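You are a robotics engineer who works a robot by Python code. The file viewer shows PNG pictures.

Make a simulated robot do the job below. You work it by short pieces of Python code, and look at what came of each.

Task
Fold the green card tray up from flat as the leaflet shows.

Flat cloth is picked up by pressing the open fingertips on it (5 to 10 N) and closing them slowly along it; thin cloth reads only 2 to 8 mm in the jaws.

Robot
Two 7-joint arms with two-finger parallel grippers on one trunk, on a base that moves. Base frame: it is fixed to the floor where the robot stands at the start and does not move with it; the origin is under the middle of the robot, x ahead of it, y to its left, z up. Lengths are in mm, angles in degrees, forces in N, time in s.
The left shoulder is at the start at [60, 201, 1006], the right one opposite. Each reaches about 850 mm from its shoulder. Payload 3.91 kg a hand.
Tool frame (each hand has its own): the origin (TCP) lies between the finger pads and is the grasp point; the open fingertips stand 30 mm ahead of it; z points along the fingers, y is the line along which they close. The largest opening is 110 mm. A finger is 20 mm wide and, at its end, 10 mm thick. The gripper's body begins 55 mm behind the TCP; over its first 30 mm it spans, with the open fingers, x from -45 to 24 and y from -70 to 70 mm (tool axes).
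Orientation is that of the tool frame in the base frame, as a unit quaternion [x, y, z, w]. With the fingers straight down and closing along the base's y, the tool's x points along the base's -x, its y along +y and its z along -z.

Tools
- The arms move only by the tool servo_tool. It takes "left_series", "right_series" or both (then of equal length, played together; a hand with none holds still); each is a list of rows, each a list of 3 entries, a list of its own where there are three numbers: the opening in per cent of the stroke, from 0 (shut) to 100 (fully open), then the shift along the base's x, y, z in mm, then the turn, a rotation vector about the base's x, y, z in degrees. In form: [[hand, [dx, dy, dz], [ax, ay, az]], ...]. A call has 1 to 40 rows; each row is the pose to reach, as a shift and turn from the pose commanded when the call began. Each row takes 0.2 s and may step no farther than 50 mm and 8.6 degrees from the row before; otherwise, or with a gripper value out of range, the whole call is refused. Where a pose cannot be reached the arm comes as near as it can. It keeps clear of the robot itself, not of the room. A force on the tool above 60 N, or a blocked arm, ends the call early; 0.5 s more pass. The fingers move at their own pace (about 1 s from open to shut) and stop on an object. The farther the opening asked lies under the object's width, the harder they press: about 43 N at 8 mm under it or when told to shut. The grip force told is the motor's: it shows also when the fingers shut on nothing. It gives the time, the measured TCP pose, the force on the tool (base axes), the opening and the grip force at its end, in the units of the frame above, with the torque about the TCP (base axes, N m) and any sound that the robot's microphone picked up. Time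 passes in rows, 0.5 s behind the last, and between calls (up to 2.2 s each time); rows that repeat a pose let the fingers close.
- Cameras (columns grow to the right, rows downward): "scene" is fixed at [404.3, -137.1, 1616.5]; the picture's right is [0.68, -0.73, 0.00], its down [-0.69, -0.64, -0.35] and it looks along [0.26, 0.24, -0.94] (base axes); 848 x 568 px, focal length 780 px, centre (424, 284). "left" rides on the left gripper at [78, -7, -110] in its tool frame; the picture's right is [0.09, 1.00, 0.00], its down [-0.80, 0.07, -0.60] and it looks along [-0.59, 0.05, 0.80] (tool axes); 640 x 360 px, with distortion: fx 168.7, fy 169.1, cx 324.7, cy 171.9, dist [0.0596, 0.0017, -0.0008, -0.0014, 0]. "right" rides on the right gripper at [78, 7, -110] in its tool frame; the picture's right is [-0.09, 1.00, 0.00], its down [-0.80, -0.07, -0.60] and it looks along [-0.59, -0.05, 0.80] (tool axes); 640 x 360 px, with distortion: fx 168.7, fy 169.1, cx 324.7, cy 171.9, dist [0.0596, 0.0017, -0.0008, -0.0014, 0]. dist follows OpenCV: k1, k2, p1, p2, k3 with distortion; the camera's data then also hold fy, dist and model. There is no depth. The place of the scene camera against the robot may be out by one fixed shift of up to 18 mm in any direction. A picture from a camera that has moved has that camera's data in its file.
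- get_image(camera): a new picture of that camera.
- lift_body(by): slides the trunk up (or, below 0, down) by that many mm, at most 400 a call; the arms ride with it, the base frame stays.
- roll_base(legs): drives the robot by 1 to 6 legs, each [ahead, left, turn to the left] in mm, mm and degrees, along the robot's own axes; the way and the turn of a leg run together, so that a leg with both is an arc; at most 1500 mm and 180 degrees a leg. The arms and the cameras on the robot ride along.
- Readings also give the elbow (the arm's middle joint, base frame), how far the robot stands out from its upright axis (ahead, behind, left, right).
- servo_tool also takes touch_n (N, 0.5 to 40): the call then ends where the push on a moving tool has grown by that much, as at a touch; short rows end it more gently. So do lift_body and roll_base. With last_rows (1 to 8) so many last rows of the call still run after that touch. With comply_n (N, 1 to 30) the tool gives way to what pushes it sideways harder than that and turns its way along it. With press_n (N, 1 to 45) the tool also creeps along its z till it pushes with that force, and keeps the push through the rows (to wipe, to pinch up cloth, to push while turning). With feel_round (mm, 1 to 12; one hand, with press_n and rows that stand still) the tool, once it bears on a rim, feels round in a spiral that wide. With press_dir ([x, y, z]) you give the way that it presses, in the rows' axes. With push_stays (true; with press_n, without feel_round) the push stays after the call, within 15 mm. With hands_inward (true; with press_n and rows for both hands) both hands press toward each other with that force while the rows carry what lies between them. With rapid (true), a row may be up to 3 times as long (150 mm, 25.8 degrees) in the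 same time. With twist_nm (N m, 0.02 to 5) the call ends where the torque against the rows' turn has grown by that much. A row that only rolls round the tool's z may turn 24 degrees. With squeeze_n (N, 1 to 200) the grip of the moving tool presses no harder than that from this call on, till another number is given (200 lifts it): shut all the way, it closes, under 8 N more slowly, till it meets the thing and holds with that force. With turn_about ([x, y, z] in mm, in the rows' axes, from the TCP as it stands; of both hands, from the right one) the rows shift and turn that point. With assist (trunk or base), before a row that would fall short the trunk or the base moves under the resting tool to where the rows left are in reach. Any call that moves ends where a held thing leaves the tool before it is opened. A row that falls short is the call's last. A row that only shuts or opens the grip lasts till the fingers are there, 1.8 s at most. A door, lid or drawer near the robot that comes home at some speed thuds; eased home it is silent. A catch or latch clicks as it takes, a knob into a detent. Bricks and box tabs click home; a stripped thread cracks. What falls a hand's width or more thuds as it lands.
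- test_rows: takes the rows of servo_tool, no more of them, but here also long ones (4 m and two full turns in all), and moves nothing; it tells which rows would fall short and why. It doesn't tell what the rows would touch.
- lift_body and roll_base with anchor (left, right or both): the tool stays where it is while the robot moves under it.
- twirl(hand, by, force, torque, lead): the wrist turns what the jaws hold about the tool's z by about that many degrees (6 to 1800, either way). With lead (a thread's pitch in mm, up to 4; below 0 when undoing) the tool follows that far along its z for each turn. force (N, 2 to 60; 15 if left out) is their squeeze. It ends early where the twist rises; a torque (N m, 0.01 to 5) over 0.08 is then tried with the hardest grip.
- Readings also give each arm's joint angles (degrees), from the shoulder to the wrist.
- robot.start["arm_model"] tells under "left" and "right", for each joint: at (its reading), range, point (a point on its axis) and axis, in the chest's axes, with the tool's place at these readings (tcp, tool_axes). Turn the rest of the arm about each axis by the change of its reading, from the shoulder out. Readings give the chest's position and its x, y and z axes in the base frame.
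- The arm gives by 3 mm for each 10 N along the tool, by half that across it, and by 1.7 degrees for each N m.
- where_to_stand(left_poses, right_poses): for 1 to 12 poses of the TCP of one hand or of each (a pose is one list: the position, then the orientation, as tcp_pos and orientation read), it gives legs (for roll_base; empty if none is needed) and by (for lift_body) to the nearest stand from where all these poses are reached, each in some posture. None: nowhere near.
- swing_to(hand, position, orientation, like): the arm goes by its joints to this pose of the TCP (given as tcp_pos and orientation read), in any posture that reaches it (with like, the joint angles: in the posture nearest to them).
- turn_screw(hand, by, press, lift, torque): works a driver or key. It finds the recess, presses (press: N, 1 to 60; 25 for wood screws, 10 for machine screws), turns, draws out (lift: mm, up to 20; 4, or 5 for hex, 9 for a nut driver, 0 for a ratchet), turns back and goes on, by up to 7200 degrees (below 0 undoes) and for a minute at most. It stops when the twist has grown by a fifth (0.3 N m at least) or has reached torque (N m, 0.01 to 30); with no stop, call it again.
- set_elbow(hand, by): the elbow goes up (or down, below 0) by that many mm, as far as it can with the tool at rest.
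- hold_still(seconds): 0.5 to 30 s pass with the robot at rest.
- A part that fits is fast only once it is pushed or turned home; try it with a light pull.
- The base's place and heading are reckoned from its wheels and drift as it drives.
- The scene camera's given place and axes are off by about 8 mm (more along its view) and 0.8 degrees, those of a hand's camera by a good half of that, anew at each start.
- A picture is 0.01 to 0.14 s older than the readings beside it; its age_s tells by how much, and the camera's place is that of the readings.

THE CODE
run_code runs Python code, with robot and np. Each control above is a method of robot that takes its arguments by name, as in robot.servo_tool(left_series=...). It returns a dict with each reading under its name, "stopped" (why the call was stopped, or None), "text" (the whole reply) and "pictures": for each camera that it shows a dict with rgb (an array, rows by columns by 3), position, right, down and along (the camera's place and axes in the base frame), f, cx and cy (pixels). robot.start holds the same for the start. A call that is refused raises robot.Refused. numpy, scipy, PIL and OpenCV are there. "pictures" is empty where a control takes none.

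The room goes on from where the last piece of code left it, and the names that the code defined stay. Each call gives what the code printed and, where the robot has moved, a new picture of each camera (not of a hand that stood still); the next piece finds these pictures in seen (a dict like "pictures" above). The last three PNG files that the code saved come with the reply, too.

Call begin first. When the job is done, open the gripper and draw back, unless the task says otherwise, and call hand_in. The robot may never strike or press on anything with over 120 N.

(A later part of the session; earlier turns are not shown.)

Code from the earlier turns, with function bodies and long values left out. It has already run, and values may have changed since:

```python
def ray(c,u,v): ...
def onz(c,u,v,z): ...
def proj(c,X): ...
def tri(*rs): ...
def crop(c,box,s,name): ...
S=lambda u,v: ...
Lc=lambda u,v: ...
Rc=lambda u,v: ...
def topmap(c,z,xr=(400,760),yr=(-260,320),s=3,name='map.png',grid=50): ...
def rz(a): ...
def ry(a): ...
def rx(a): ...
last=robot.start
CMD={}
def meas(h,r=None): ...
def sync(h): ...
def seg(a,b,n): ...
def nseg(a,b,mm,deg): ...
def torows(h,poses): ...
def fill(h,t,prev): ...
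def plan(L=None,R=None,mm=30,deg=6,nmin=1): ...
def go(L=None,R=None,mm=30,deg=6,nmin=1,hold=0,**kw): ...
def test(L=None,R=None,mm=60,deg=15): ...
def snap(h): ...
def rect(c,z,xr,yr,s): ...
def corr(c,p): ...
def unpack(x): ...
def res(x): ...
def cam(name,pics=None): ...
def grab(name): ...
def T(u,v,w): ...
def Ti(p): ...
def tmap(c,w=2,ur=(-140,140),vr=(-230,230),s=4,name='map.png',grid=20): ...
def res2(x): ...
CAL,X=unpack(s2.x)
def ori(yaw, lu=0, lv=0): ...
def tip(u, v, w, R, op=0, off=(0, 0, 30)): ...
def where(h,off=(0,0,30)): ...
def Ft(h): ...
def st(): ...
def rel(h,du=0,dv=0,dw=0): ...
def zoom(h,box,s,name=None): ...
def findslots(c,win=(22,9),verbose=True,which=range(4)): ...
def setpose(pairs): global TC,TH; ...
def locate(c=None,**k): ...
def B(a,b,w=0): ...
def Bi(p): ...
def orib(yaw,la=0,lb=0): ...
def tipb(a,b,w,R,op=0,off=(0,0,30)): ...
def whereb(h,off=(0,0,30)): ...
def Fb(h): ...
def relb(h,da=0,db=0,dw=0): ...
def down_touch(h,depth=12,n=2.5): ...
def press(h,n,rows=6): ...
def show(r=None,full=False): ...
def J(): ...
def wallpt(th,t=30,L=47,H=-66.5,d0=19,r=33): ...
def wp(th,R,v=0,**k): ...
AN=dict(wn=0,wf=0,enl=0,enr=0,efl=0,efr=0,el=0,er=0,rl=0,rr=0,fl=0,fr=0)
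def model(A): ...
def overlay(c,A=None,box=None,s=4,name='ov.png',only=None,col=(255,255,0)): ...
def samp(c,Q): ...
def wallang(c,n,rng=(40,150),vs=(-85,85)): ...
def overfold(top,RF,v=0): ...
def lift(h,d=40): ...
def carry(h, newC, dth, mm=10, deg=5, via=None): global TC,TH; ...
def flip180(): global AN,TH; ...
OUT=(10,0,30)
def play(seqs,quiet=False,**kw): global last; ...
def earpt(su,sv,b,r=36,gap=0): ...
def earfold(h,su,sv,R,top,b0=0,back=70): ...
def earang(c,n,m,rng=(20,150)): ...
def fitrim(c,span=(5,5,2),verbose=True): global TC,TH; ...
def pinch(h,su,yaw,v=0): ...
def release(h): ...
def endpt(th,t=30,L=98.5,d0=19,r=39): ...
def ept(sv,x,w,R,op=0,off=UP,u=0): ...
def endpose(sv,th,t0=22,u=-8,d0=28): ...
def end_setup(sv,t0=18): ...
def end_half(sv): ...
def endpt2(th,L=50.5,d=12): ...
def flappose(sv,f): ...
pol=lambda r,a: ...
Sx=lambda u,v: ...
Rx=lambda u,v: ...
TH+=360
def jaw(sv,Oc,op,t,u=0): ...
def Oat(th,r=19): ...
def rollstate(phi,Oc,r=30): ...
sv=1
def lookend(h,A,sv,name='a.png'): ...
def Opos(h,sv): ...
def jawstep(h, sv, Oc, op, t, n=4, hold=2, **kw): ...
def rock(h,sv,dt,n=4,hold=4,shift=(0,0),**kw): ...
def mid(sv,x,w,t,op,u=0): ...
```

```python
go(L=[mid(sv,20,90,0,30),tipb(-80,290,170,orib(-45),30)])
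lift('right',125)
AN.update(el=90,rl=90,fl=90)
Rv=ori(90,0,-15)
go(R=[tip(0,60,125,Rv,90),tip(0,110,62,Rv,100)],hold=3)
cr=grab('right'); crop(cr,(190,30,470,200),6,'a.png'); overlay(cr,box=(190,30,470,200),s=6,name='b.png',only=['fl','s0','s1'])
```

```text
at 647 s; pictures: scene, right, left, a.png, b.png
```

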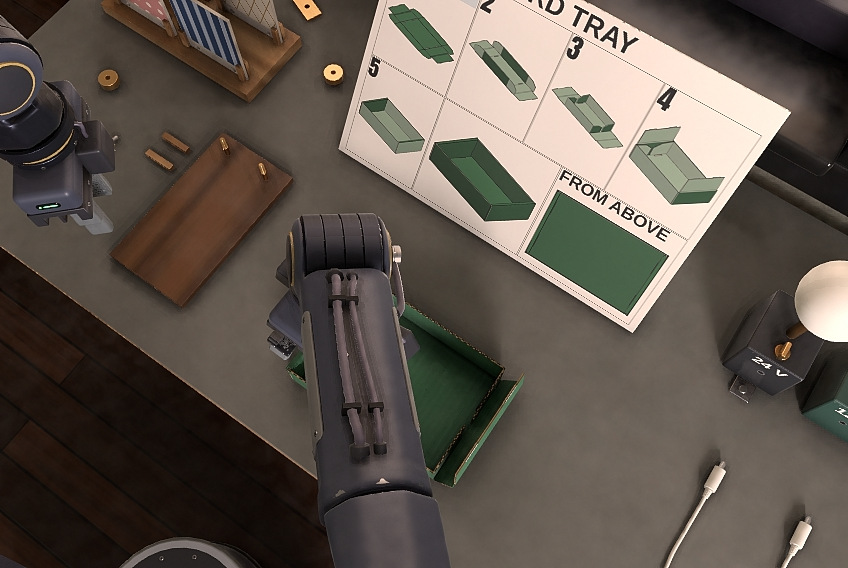

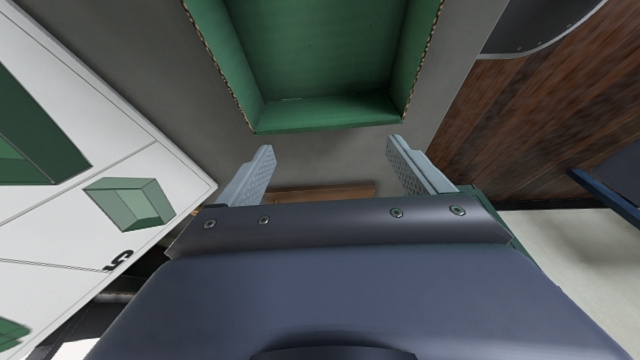

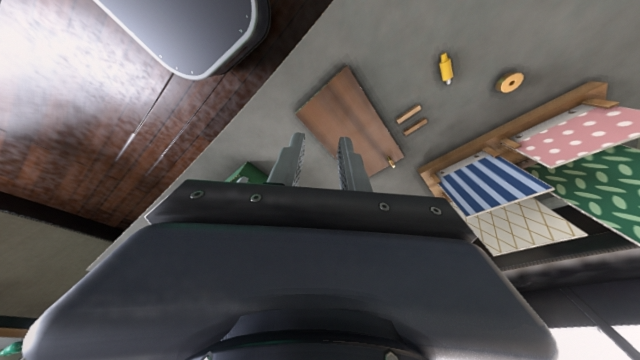

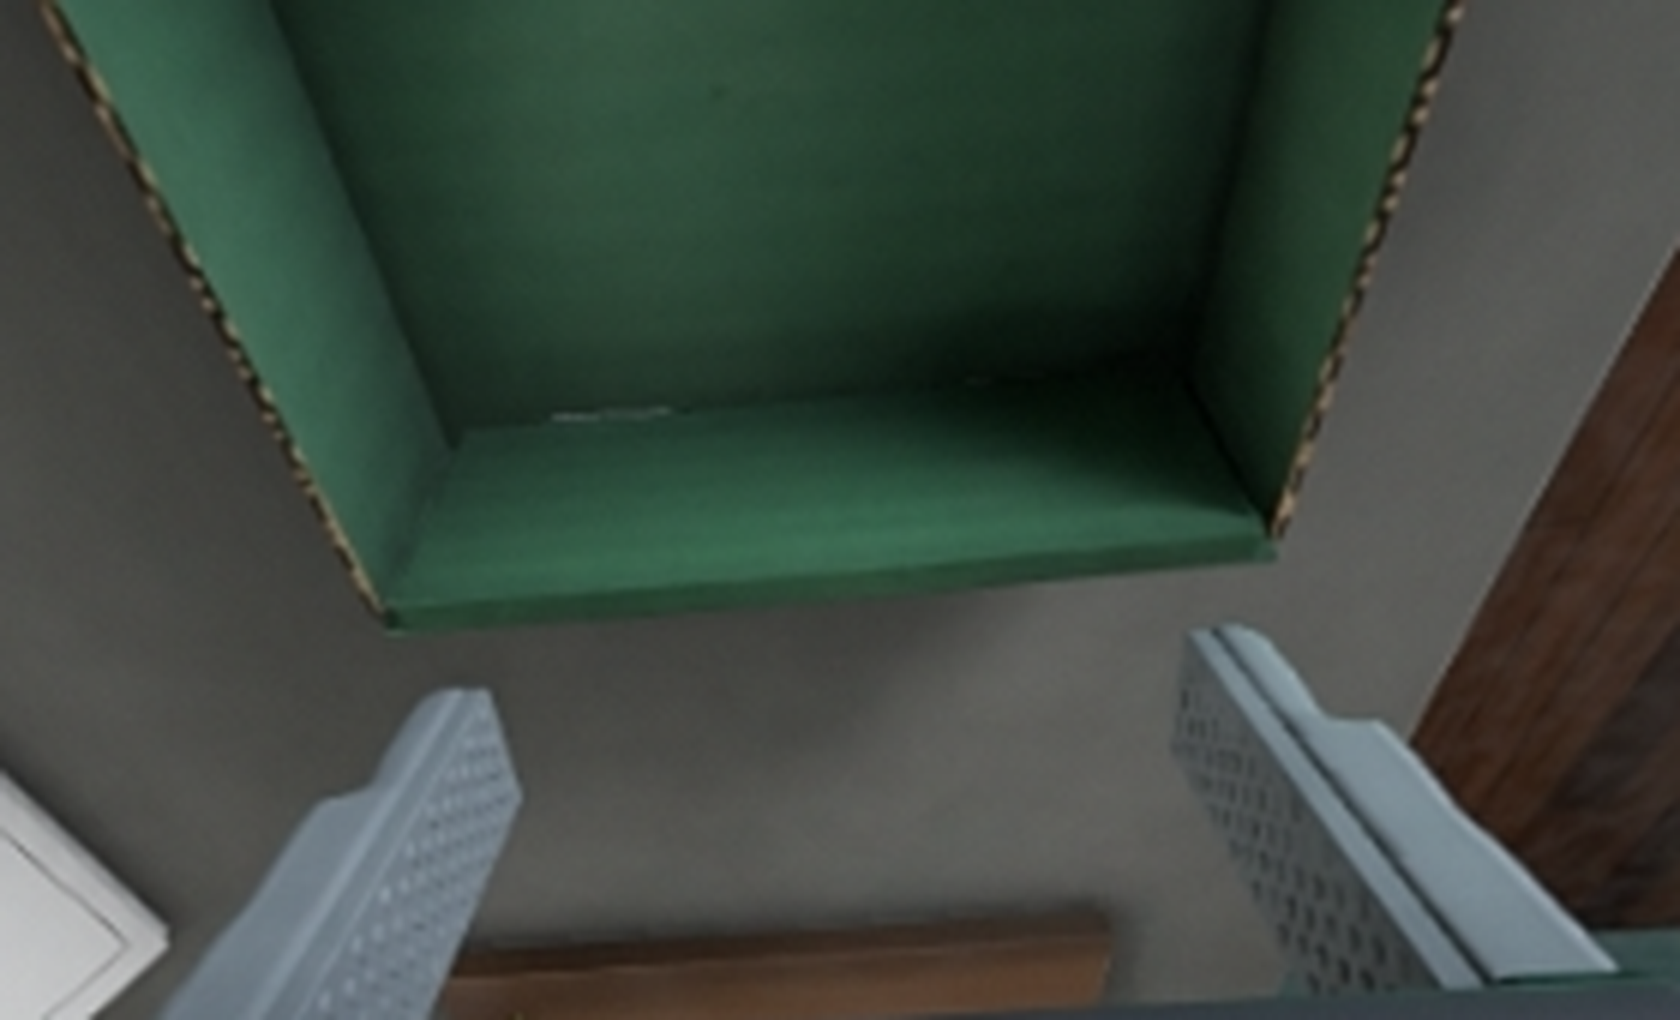

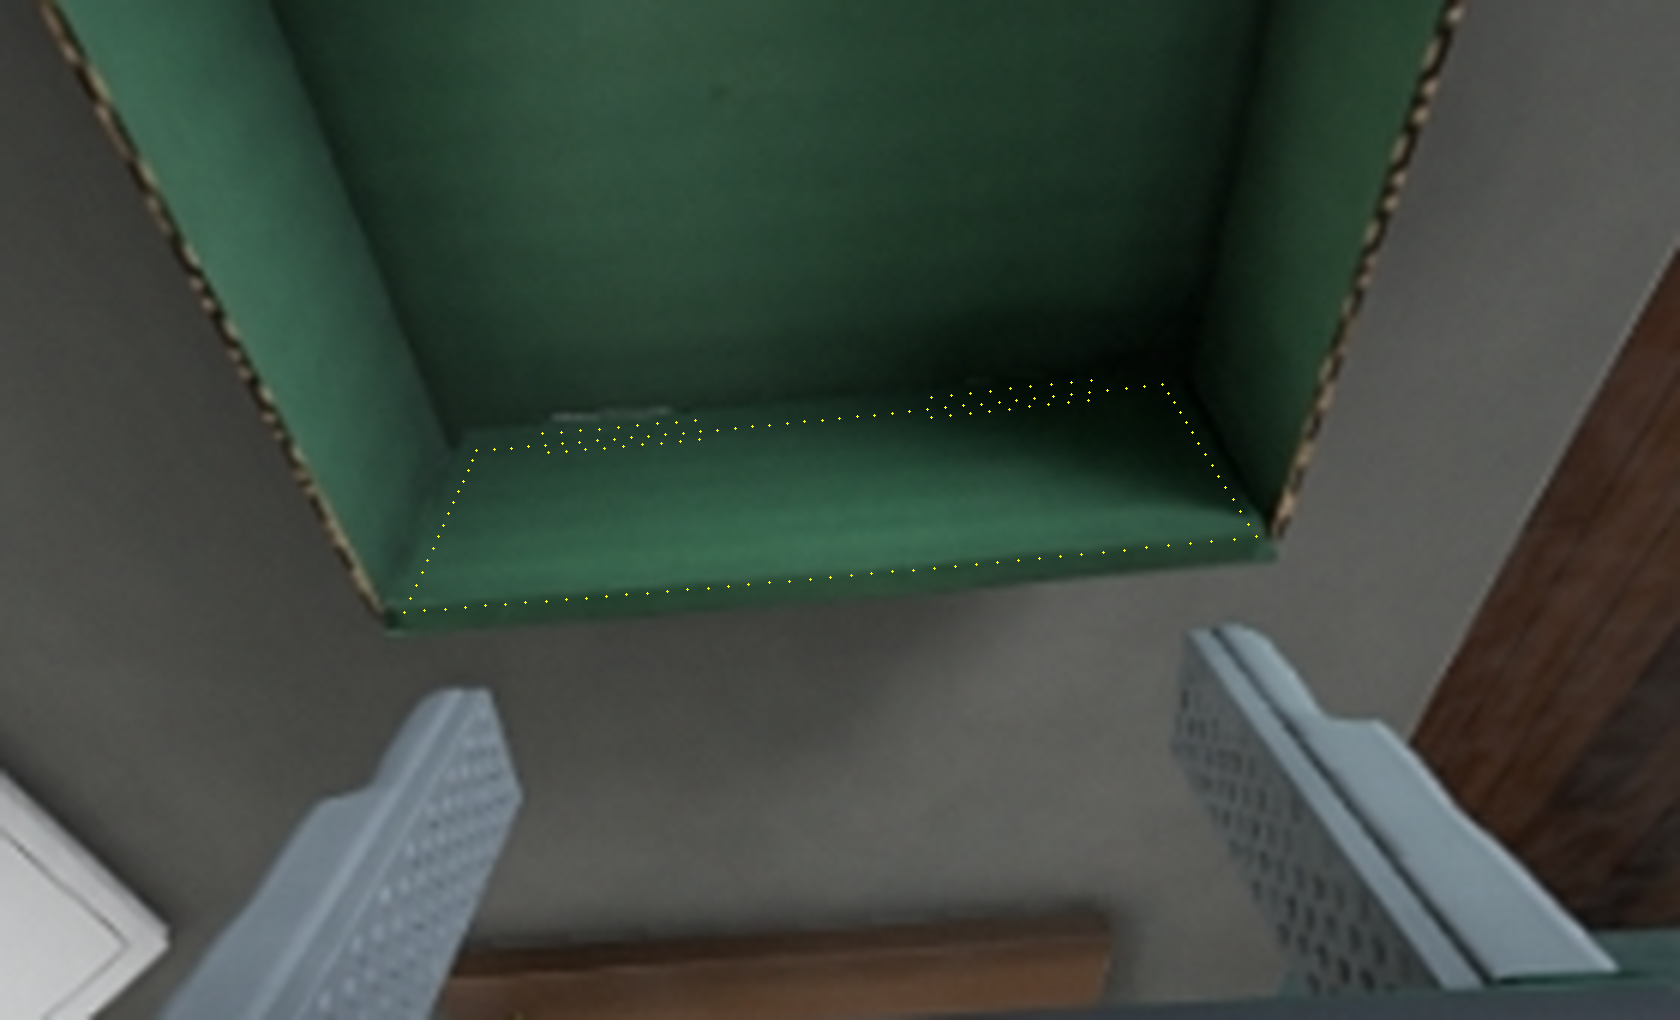

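```python
def extras(r):
    for l in r['text'].split('\n'):
        if any(w in l.lower() for w in('sound','heard','click','thud','crack','microphone')): print('  >>',l)
def grab(name):
    r=robot.get_image(camera=name); extras(r); return corr(r['pictures'][name],CAL[name])
def show(r=None,full=False):
    r=r or last
    if r['stopped']: print('  stopped:',r['stopped'][:70])
    known=('tcp_pos','orientation','ft_force','mean force','moment','opening','grip_force','joint angles','elbow','still pressing','joints allow')
    for l in r['text'].split('\n'):
        if l.startswith(('t:','trunk','robot x','stands','chest','stopped in')) or any(k in l[:25] for k in known): continue
        print('  >',l)
go(R=[tip(0,60,135,Rv,90),tip(0,-80,150,ori(60,0,-10),70),tip(-20,-220,170,ori(0,0,-25),55)])
c=grab('scene'); fitrim(c); overlay(c,s=4,name='c.png')
sv=-1
def Ppose(sv,Pp,op,t):
    tt=np.radians(t); return jaw(sv,np.array(Pp)+op*np.array([np.cos(tt),-np.sin(tt)]),op,t)
LH2=ori(-90,0,8)
Lw=[tip(-30,130,150,ori(-60),60,OUT),tip(0,48,100,LH2,60,OUT),tip(0,48,2,LH2,60,OUT)]
Rw=[Ppose(sv,(70,115),60,48),Ppose(sv,(36,82),60,48),Ppose(sv,(-20,83),60,48),Ppose(sv,(-39,58),60,48),jaw(sv,(0.8,11.5),25,10),jaw(sv,(0.8,11.5),6,0)]
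test(L=Lw,R=Rw)
```

```text
fit 0.0 0.5 -0.0 score 14.6 8.0 centre [-21.5 -12.5   0. ] -0.2
every row is in reach
at 652 s; pictures: scene, right, c.png
```

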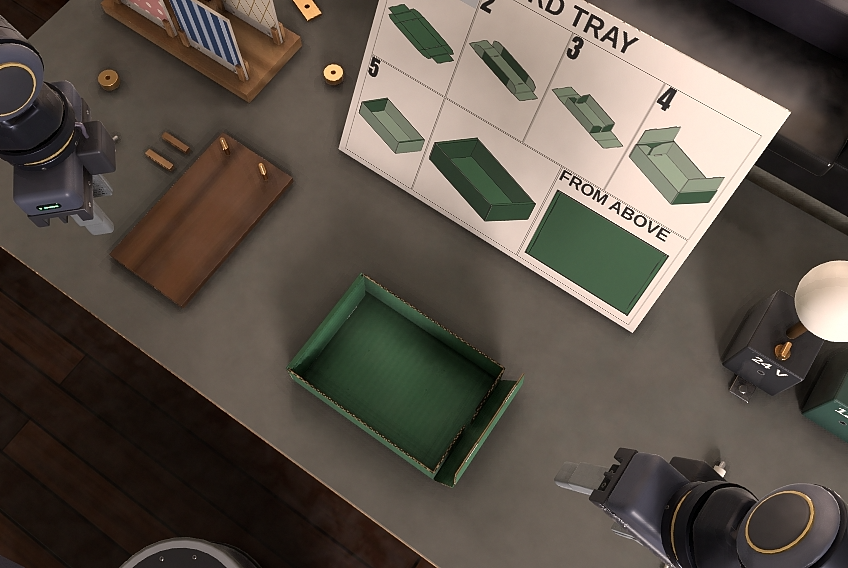

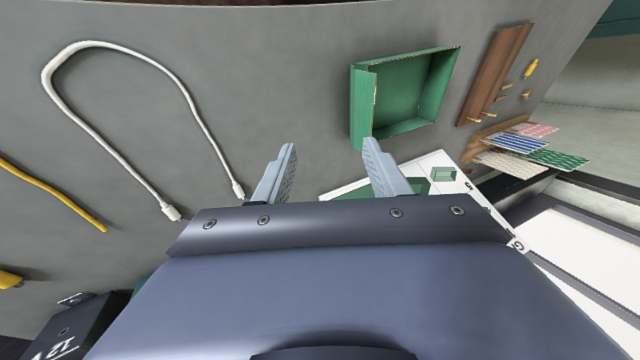

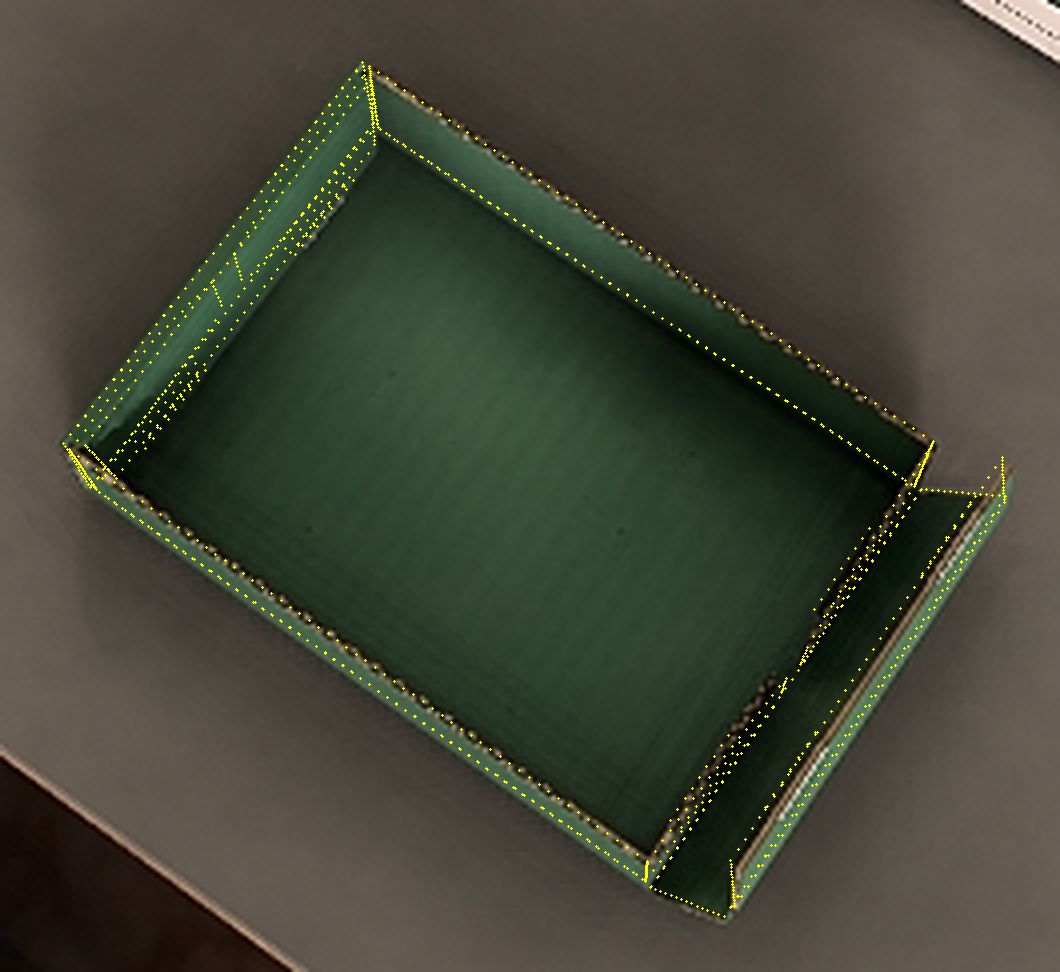

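```python
go(L=Lw[:2]); go(L=tip(0,48,7,LH2,60,OUT),mm=10); down_touch('left'); press('left',14)
go(R=[Ppose(sv,(70,115),51,49)],squeeze_n=15); go(R=[Ppose(sv,(34,80),51,49)],mm=8,hold=2)
for Pp in [(15,81),(0,81),(-11,80),(-19,77),(-27,70),(-31,63),(-32.5,57.5)]:
    go(R=Ppose(sv,Pp,51,49),mm=2.5,hold=2); print(Pp,Opos('right',sv),Ft('right'))
    if np.linalg.norm(Ft('right'))>6: break
lookend('right',(90,40,40),sv)
```

```text
stopped: stopped in row 8 (left hand): the force on the tool changed by as much
left press [-3.3  2.2 13.7]
(15, 81) [49.  42.3] [-0.2  0.2  1.1]
(0, 81) [34.2 41.1] [-1.  -1.3  0.2]
(-11, 80) [23.7 43. ] [ 0.5 -0.7 -0.5]
(-19, 77) [13.5 37.9] [ 0.1 -0.6  0.5]
(-27, 70) [ 6.7 30.3] [-0.1 -0.8  0.8]
(-31, 63) [ 1.9 23.7] [-1.  -1.3  1.1]
(-32.5, 57.5) [ 2.5 18.5] [-0.3 -0.4  2.2]
at 677 s; pictures: scene, right, left, a.png
```

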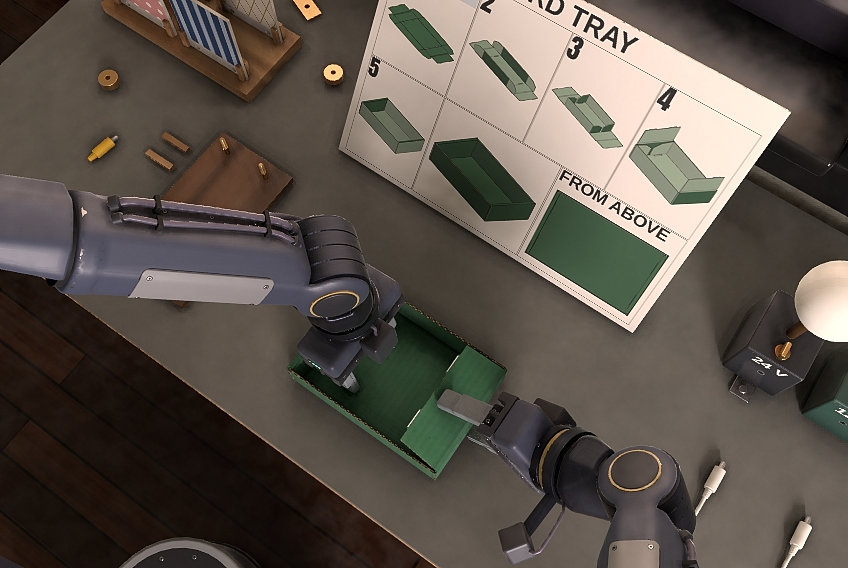

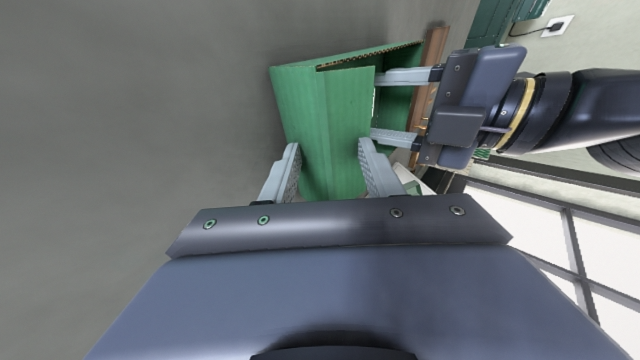

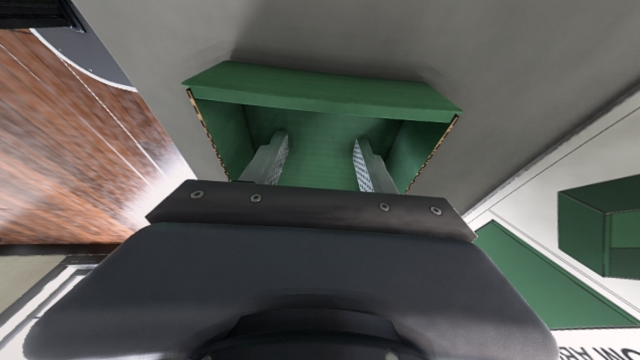

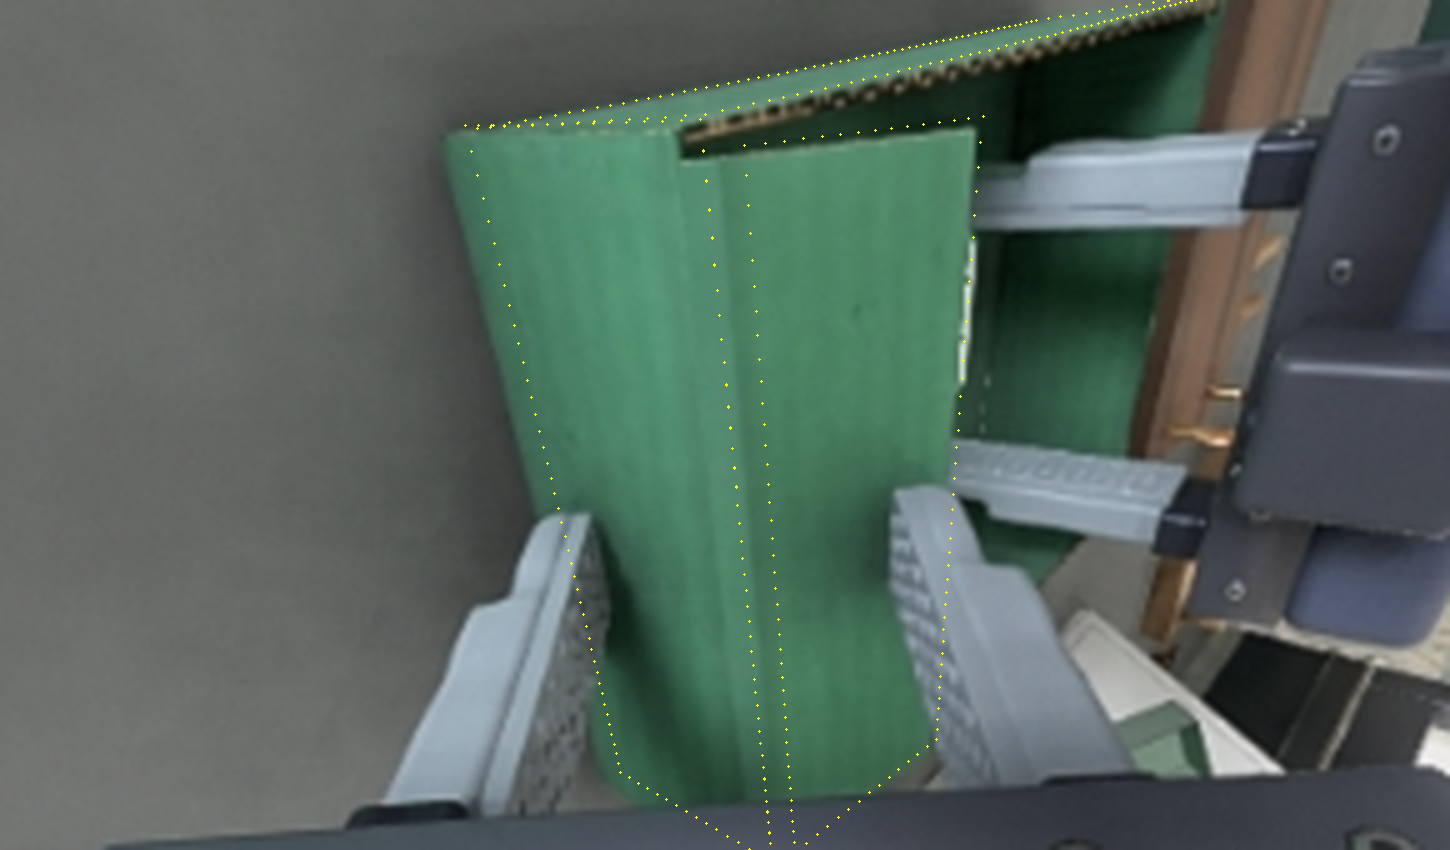

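```python
dx=np.array([0.4,0]); Oc=Oat(90)
for ph in (86,72):
    jawstep('right',sv,Oc+dx,*rollstate(ph,Oc),n=5)
jawstep('right',sv,Oc+dx,62,47,n=8)
O2=np.array([0.8,11.5])
go(R=[jaw(sv,(6,19),72,47),jaw(sv,(5,11.5),74,47)],mm=2,hold=2); print(Opos('right',sv),Ft('right'))
for x in (3,1.8,0.8):
    go(R=jaw(sv,(x,11.5),74,47),mm=1,hold=3); print(x,Opos('right',sv),Ft('right'))
lookend('right',(90,45,45),sv)
```

```text
op 45.9 t 42.1 O [ 0.6 19.8] F [ 0.6 -1.4  2. ] gf 0.6
op 39.8 t 34.8 O [ 2.1 20.8] F [-0.7 -0.   2. ] gf 1.2
op 62.2 t 47 O [ 3.  19.3] F [-0.1  0.   0.5] gf 0.1
[4.7 9.2] [-0.2  0.  -0.8]
3 [ 4.1 10.7] [ 0.2 -0.5 -1.7]
1.8 [ 4.2 10.7] [-0.7 -1.3 -0.5]
0.8 [ 2.3 11.1] [-0.3 -1.8  0.5]
at 689 s; pictures: scene, right, a.png
```

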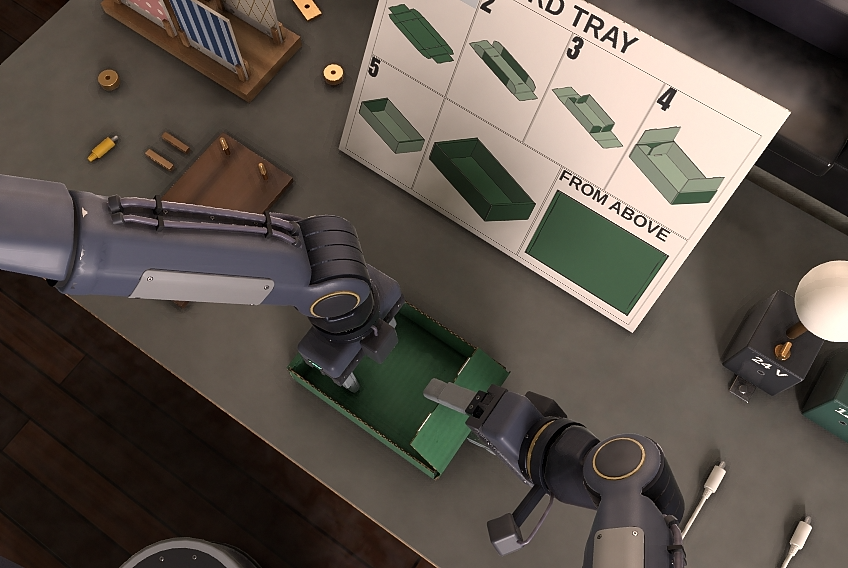

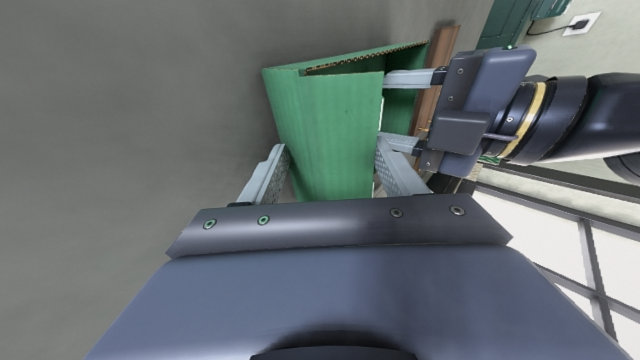

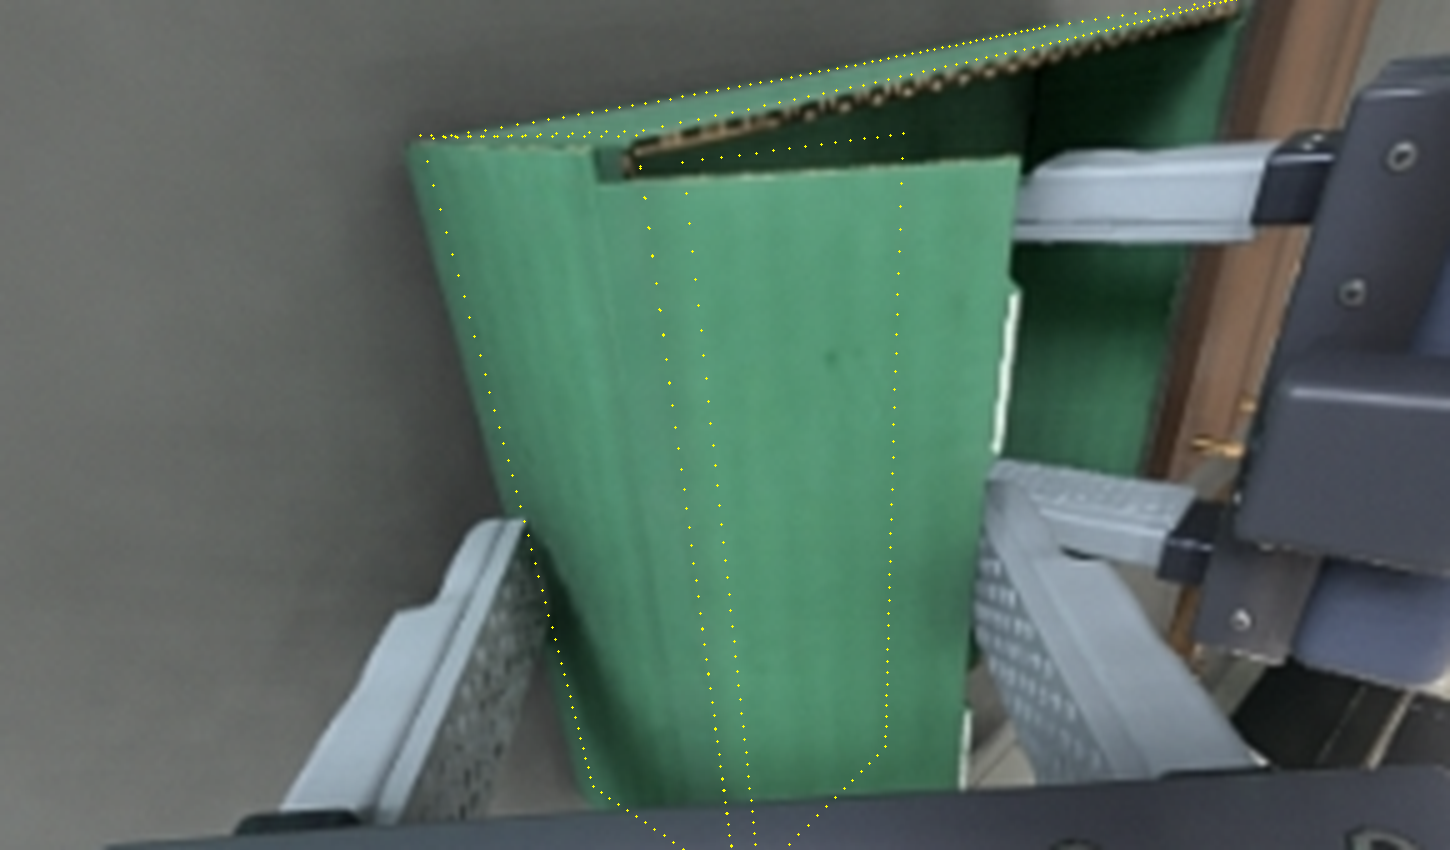

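```python
jawstep('right',sv,(2,12),92,47,n=5)
go(R=[jaw(sv,(14,14),92,47),jaw(sv,(62,52),92,49)],mm=5)
go(R=[Ppose(sv,(40,100),51,49)],mm=6,nmin=5,hold=3)
go(R=[Ppose(sv,(22,80),51,49)],mm=5,hold=1)
for Pp in [(8,75),(-10,75),(-20,73),(-27,69),(-31,63),(-32.5,57.5)]:
    go(R=Ppose(sv,Pp,51,49),mm=2.5,hold=1); print(Pp,Opos('right',sv),Ft('right'))
    if np.linalg.norm(Ft('right'))>6: break
else:
    for ph in (86,72,56,42,32):
        jawstep('right',sv,Oc+dx,*rollstate(ph,Oc),n=5)
lookend('right',(90,74,74),sv)
```

```text
op 92.4 t 47 O [ 2.4 11.7] F [ 0.8 -1.7 -0.5] gf 1.0
(8, 75) [43.6 35.5] [0.7 0.1 0.1]
(-10, 75) [25.1 35.9] [-0.3 -0.4  0.6]
(-20, 73) [14.5 34.4] [ 0.1 -0.9  0.1]
(-27, 69) [ 5.1 30.8] [-1.2 -0.1  0.2]
(-31, 63) [ 3.1 24.6] [0.  0.  1.1]
(-32.5, 57.5) [ 2.2 20.2] [-0.4 -1.8  0.2]
op 45.8 t 42.1 O [ 2.2 20.8] F [-1.1 -1.   0.9] gf 1.0
op 40.0 t 34.8 O [ 1.9 19.1] F [-0.   0.6  0.7] gf 0.5
op 36.1 t 26.5 O [ 1.9 19.7] F [0.3 0.8 1.5] gf 0.7
op 30.3 t 19.0 O [ 2.4 21. ] F [-0.2 -0.3  0.6] gf 1.1
op 22.5 t 13.5 O [ 1.9 20.2] F [-0.3 -2.5  1.7] gf 2.1
at 718 s; pictures: scene, right, a.png
```

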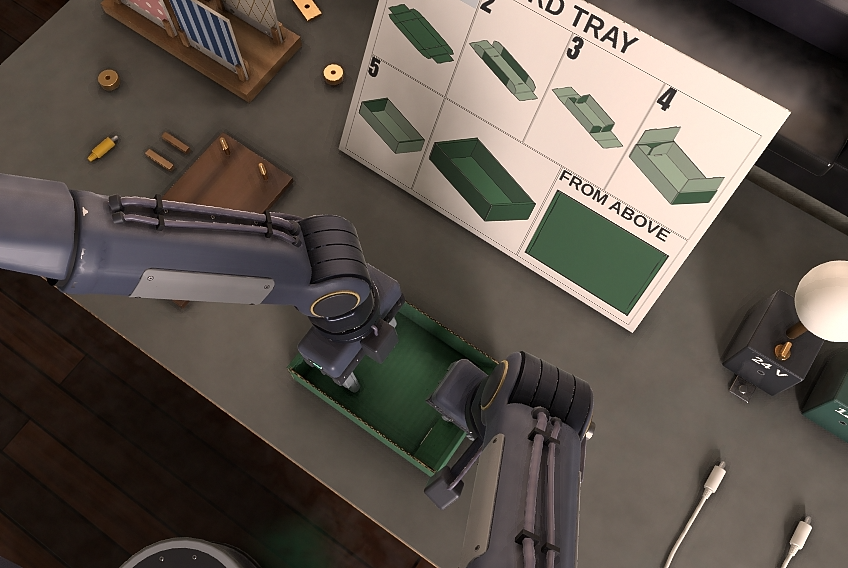

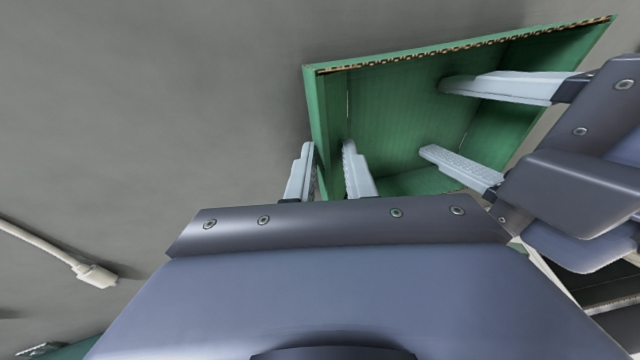

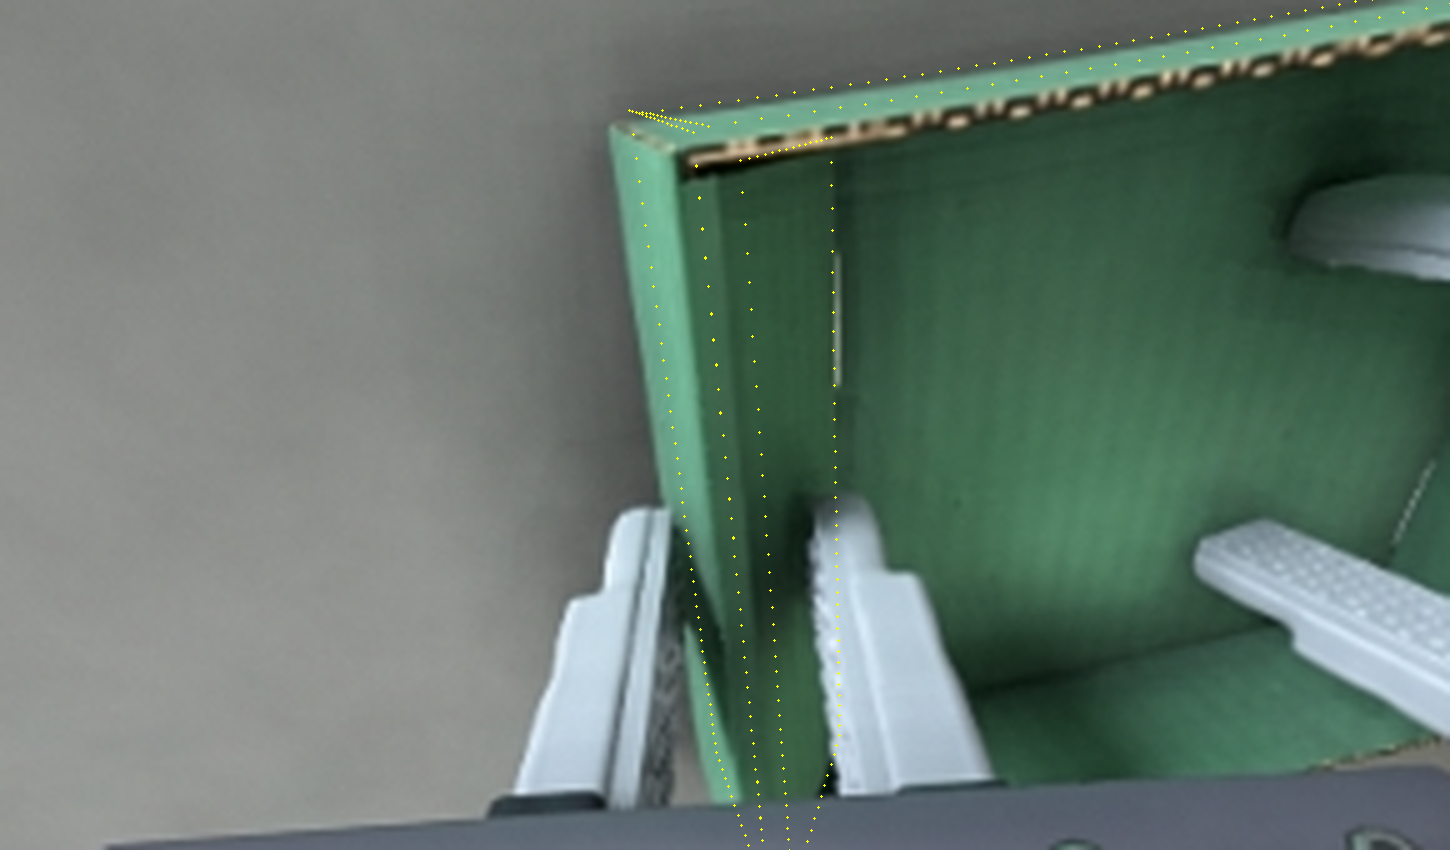

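```python
for op,t in [(33,28),(44,42),(54,52)]: jawstep('right',sv,Oc+dx,op,t,n=5,hold=1)
go(R=[jaw(sv,(5,20),58,52),jaw(sv,(5,11.5),66,52)],mm=2,hold=2); print(Opos('right',sv),Ft('right'))
for x in (2.5,1.2,0.3):
    go(R=jaw(sv,(x,11.5),66,52),mm=1,hold=3); print(x,Opos('right',sv),Ft('right'))
lookend('right',(90,47,47),sv)
```

```text
op 33.1 t 28 O [ 1.1 18.8] F [-0.8 -3.2 -0.2] gf 2.2
op 44.5 t 42 O [ 1.9 20.4] F [ 0.6 -1.4 -0.1] gf 0.3
op 53.8 t 52 O [ 1.3 19.8] F [-0.6 -1.9 -0.8] gf 0.7
[ 3.8 11.3] [-0.3 -1.5  0. ]
2.5 [ 2.4 11.9] [ 0.  -1.3  0.2]
1.2 [ 2.4 11.2] [ 0.2 -2.   1.1]
0.3 [ 1.4 12.1] [ 0.5 -2.6 -0.9]
at 728 s; pictures: scene, right, a.png
```

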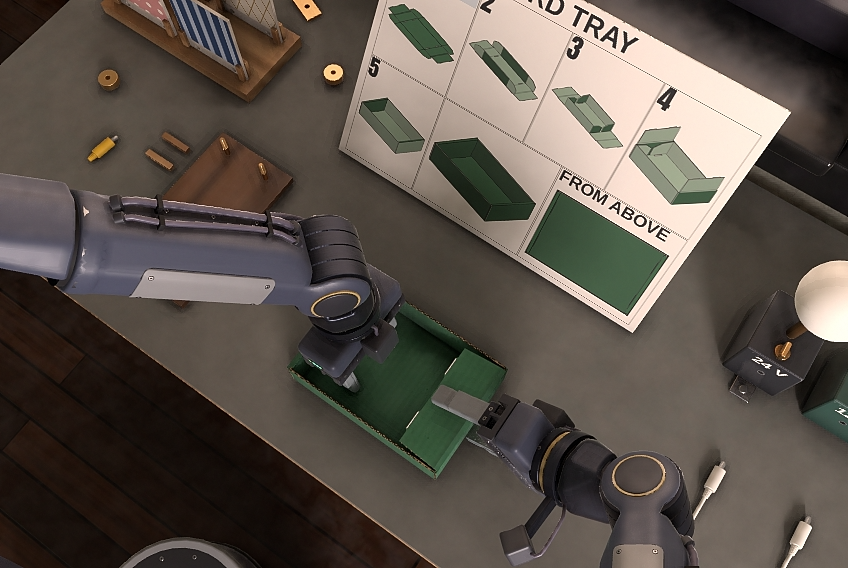

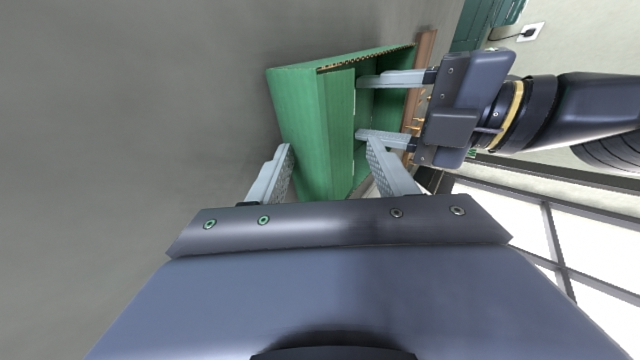

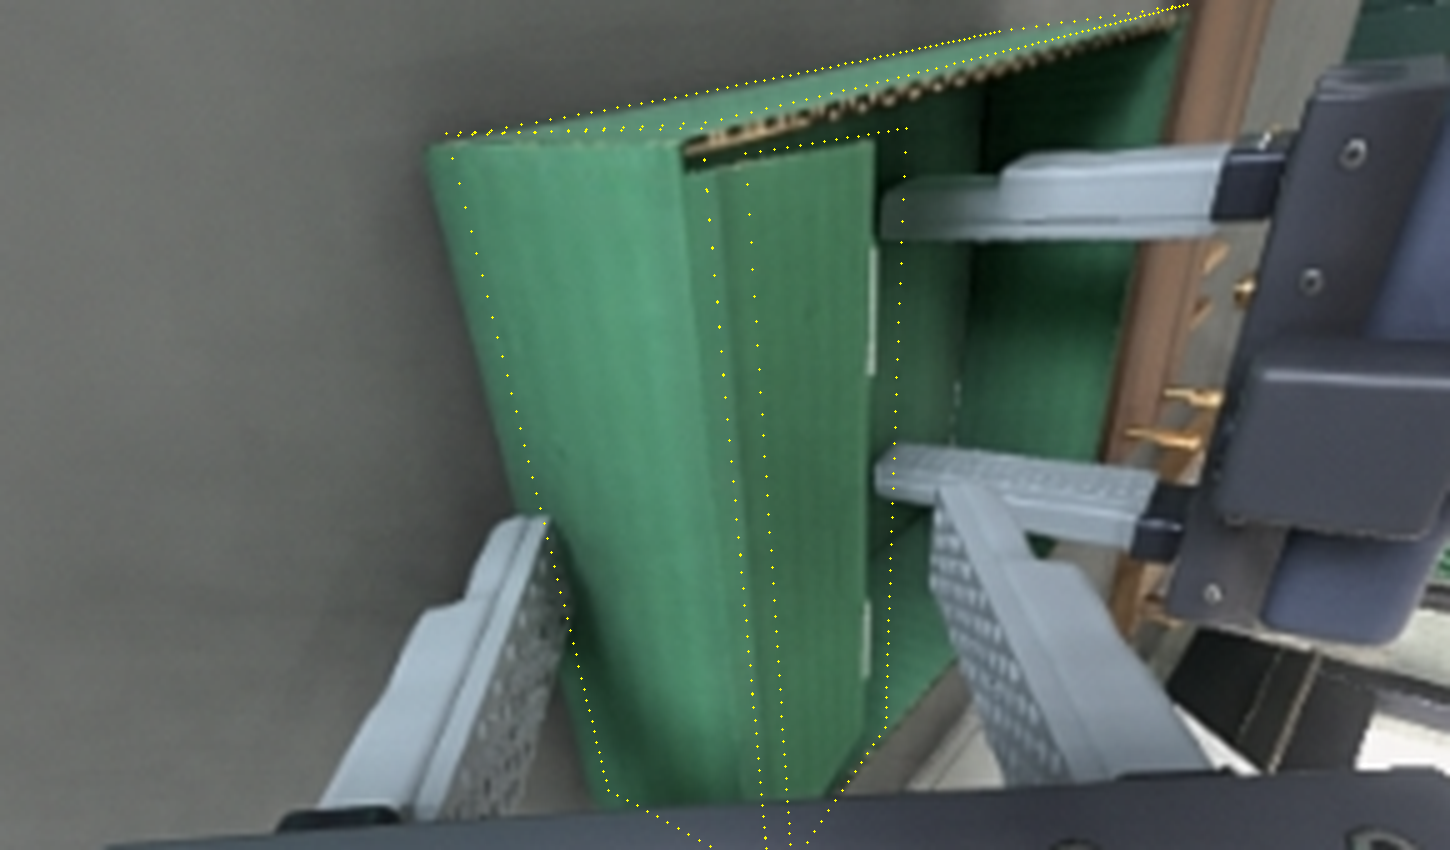

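```python
O2=np.array([0.8,11.5]); dx=np.array([-0.3,0])
for ph in (90,76,62,48,36,26):
    op,t=rollstate(ph,O2,r=37); jawstep('right',sv,O2+dx,op,max(t,1.5),n=5)
    if np.linalg.norm(Ft('right'))>8: break
lookend('right',(90,77,77),sv)
```

```text
op 59.7 t 45.2 O [1.9 9.9] F [ 0.9 -1.6 -0.5] gf 0.8
op 51.1 t 38.3 O [ 1.2 12.4] F [-0.8 -3.2  0.6] gf 1.5
op 43.5 t 31.3 O [ 1.1 11. ] F [-1.1 -2.9  2.2] gf 1.5
op 39.5 t 24.4 O [ 1.  11.4] F [-0.  -1.9  0.1] gf 1.2
op 32.5 t 18.6 O [ 0.9 11. ] F [0.1 0.8 0.4] gf 0.0
  stopped: stopped in row 6 (right hand): the held thing left the tool; the comma
op 20.4 t 13.7 O [ 1.8 11.4] F [-0.4 -2.9 -1. ] gf 2.5
at 738 s; pictures: scene, right, a.png
```

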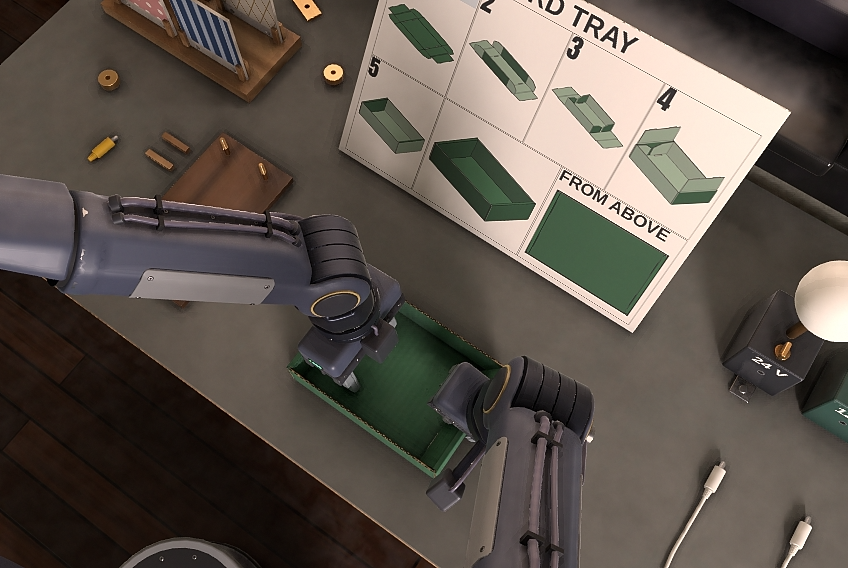

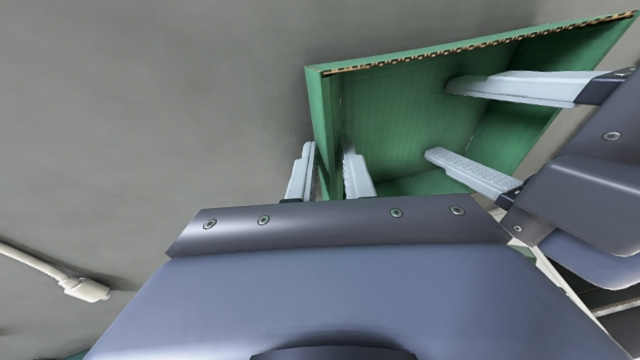

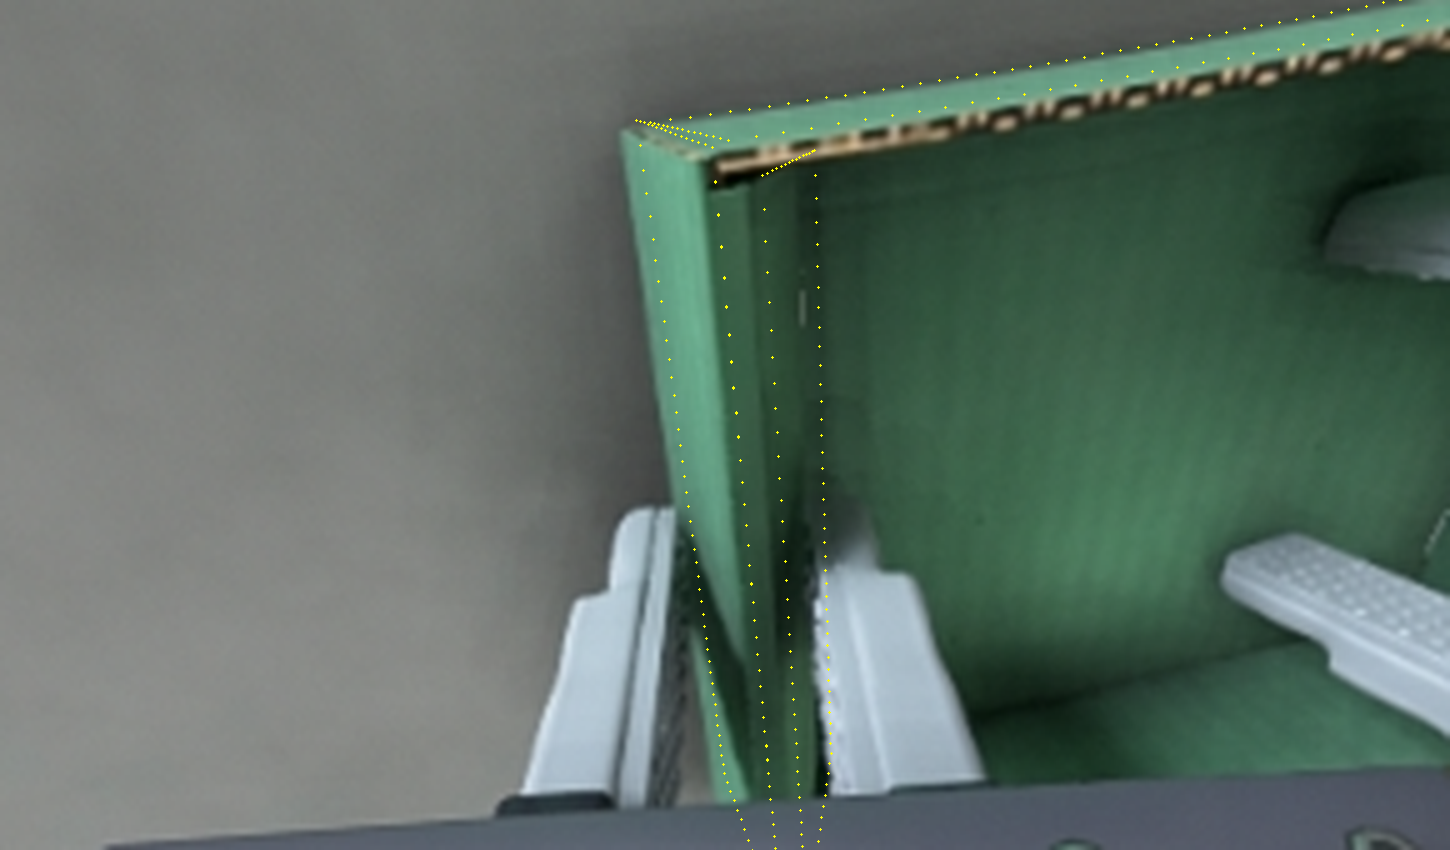

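```python
for ph in (18,12,6): print(np.array(rollstate(ph,O2,r=37)))
jawstep('right',sv,O2+dx+[0.5,0],16.5,11,n=5,hold=3)
jawstep('right',sv,O2+dx+[0.5,0],12.5,8,n=5,hold=3)
lookend('right',(90,85,85),sv)
```

```text
[17.5 10. ]
[13.7  7.3]
[9.8 4.8]
op 18.1 t 11 O [ 1.8 11.8] F [-0.9 -2.8  0.9] gf 9.8
op 16.9 t 8 O [ 1.5 12.8] F [-0.9  1.6  4. ] gf 11.7
at 742 s; pictures: scene, right, a.png
```

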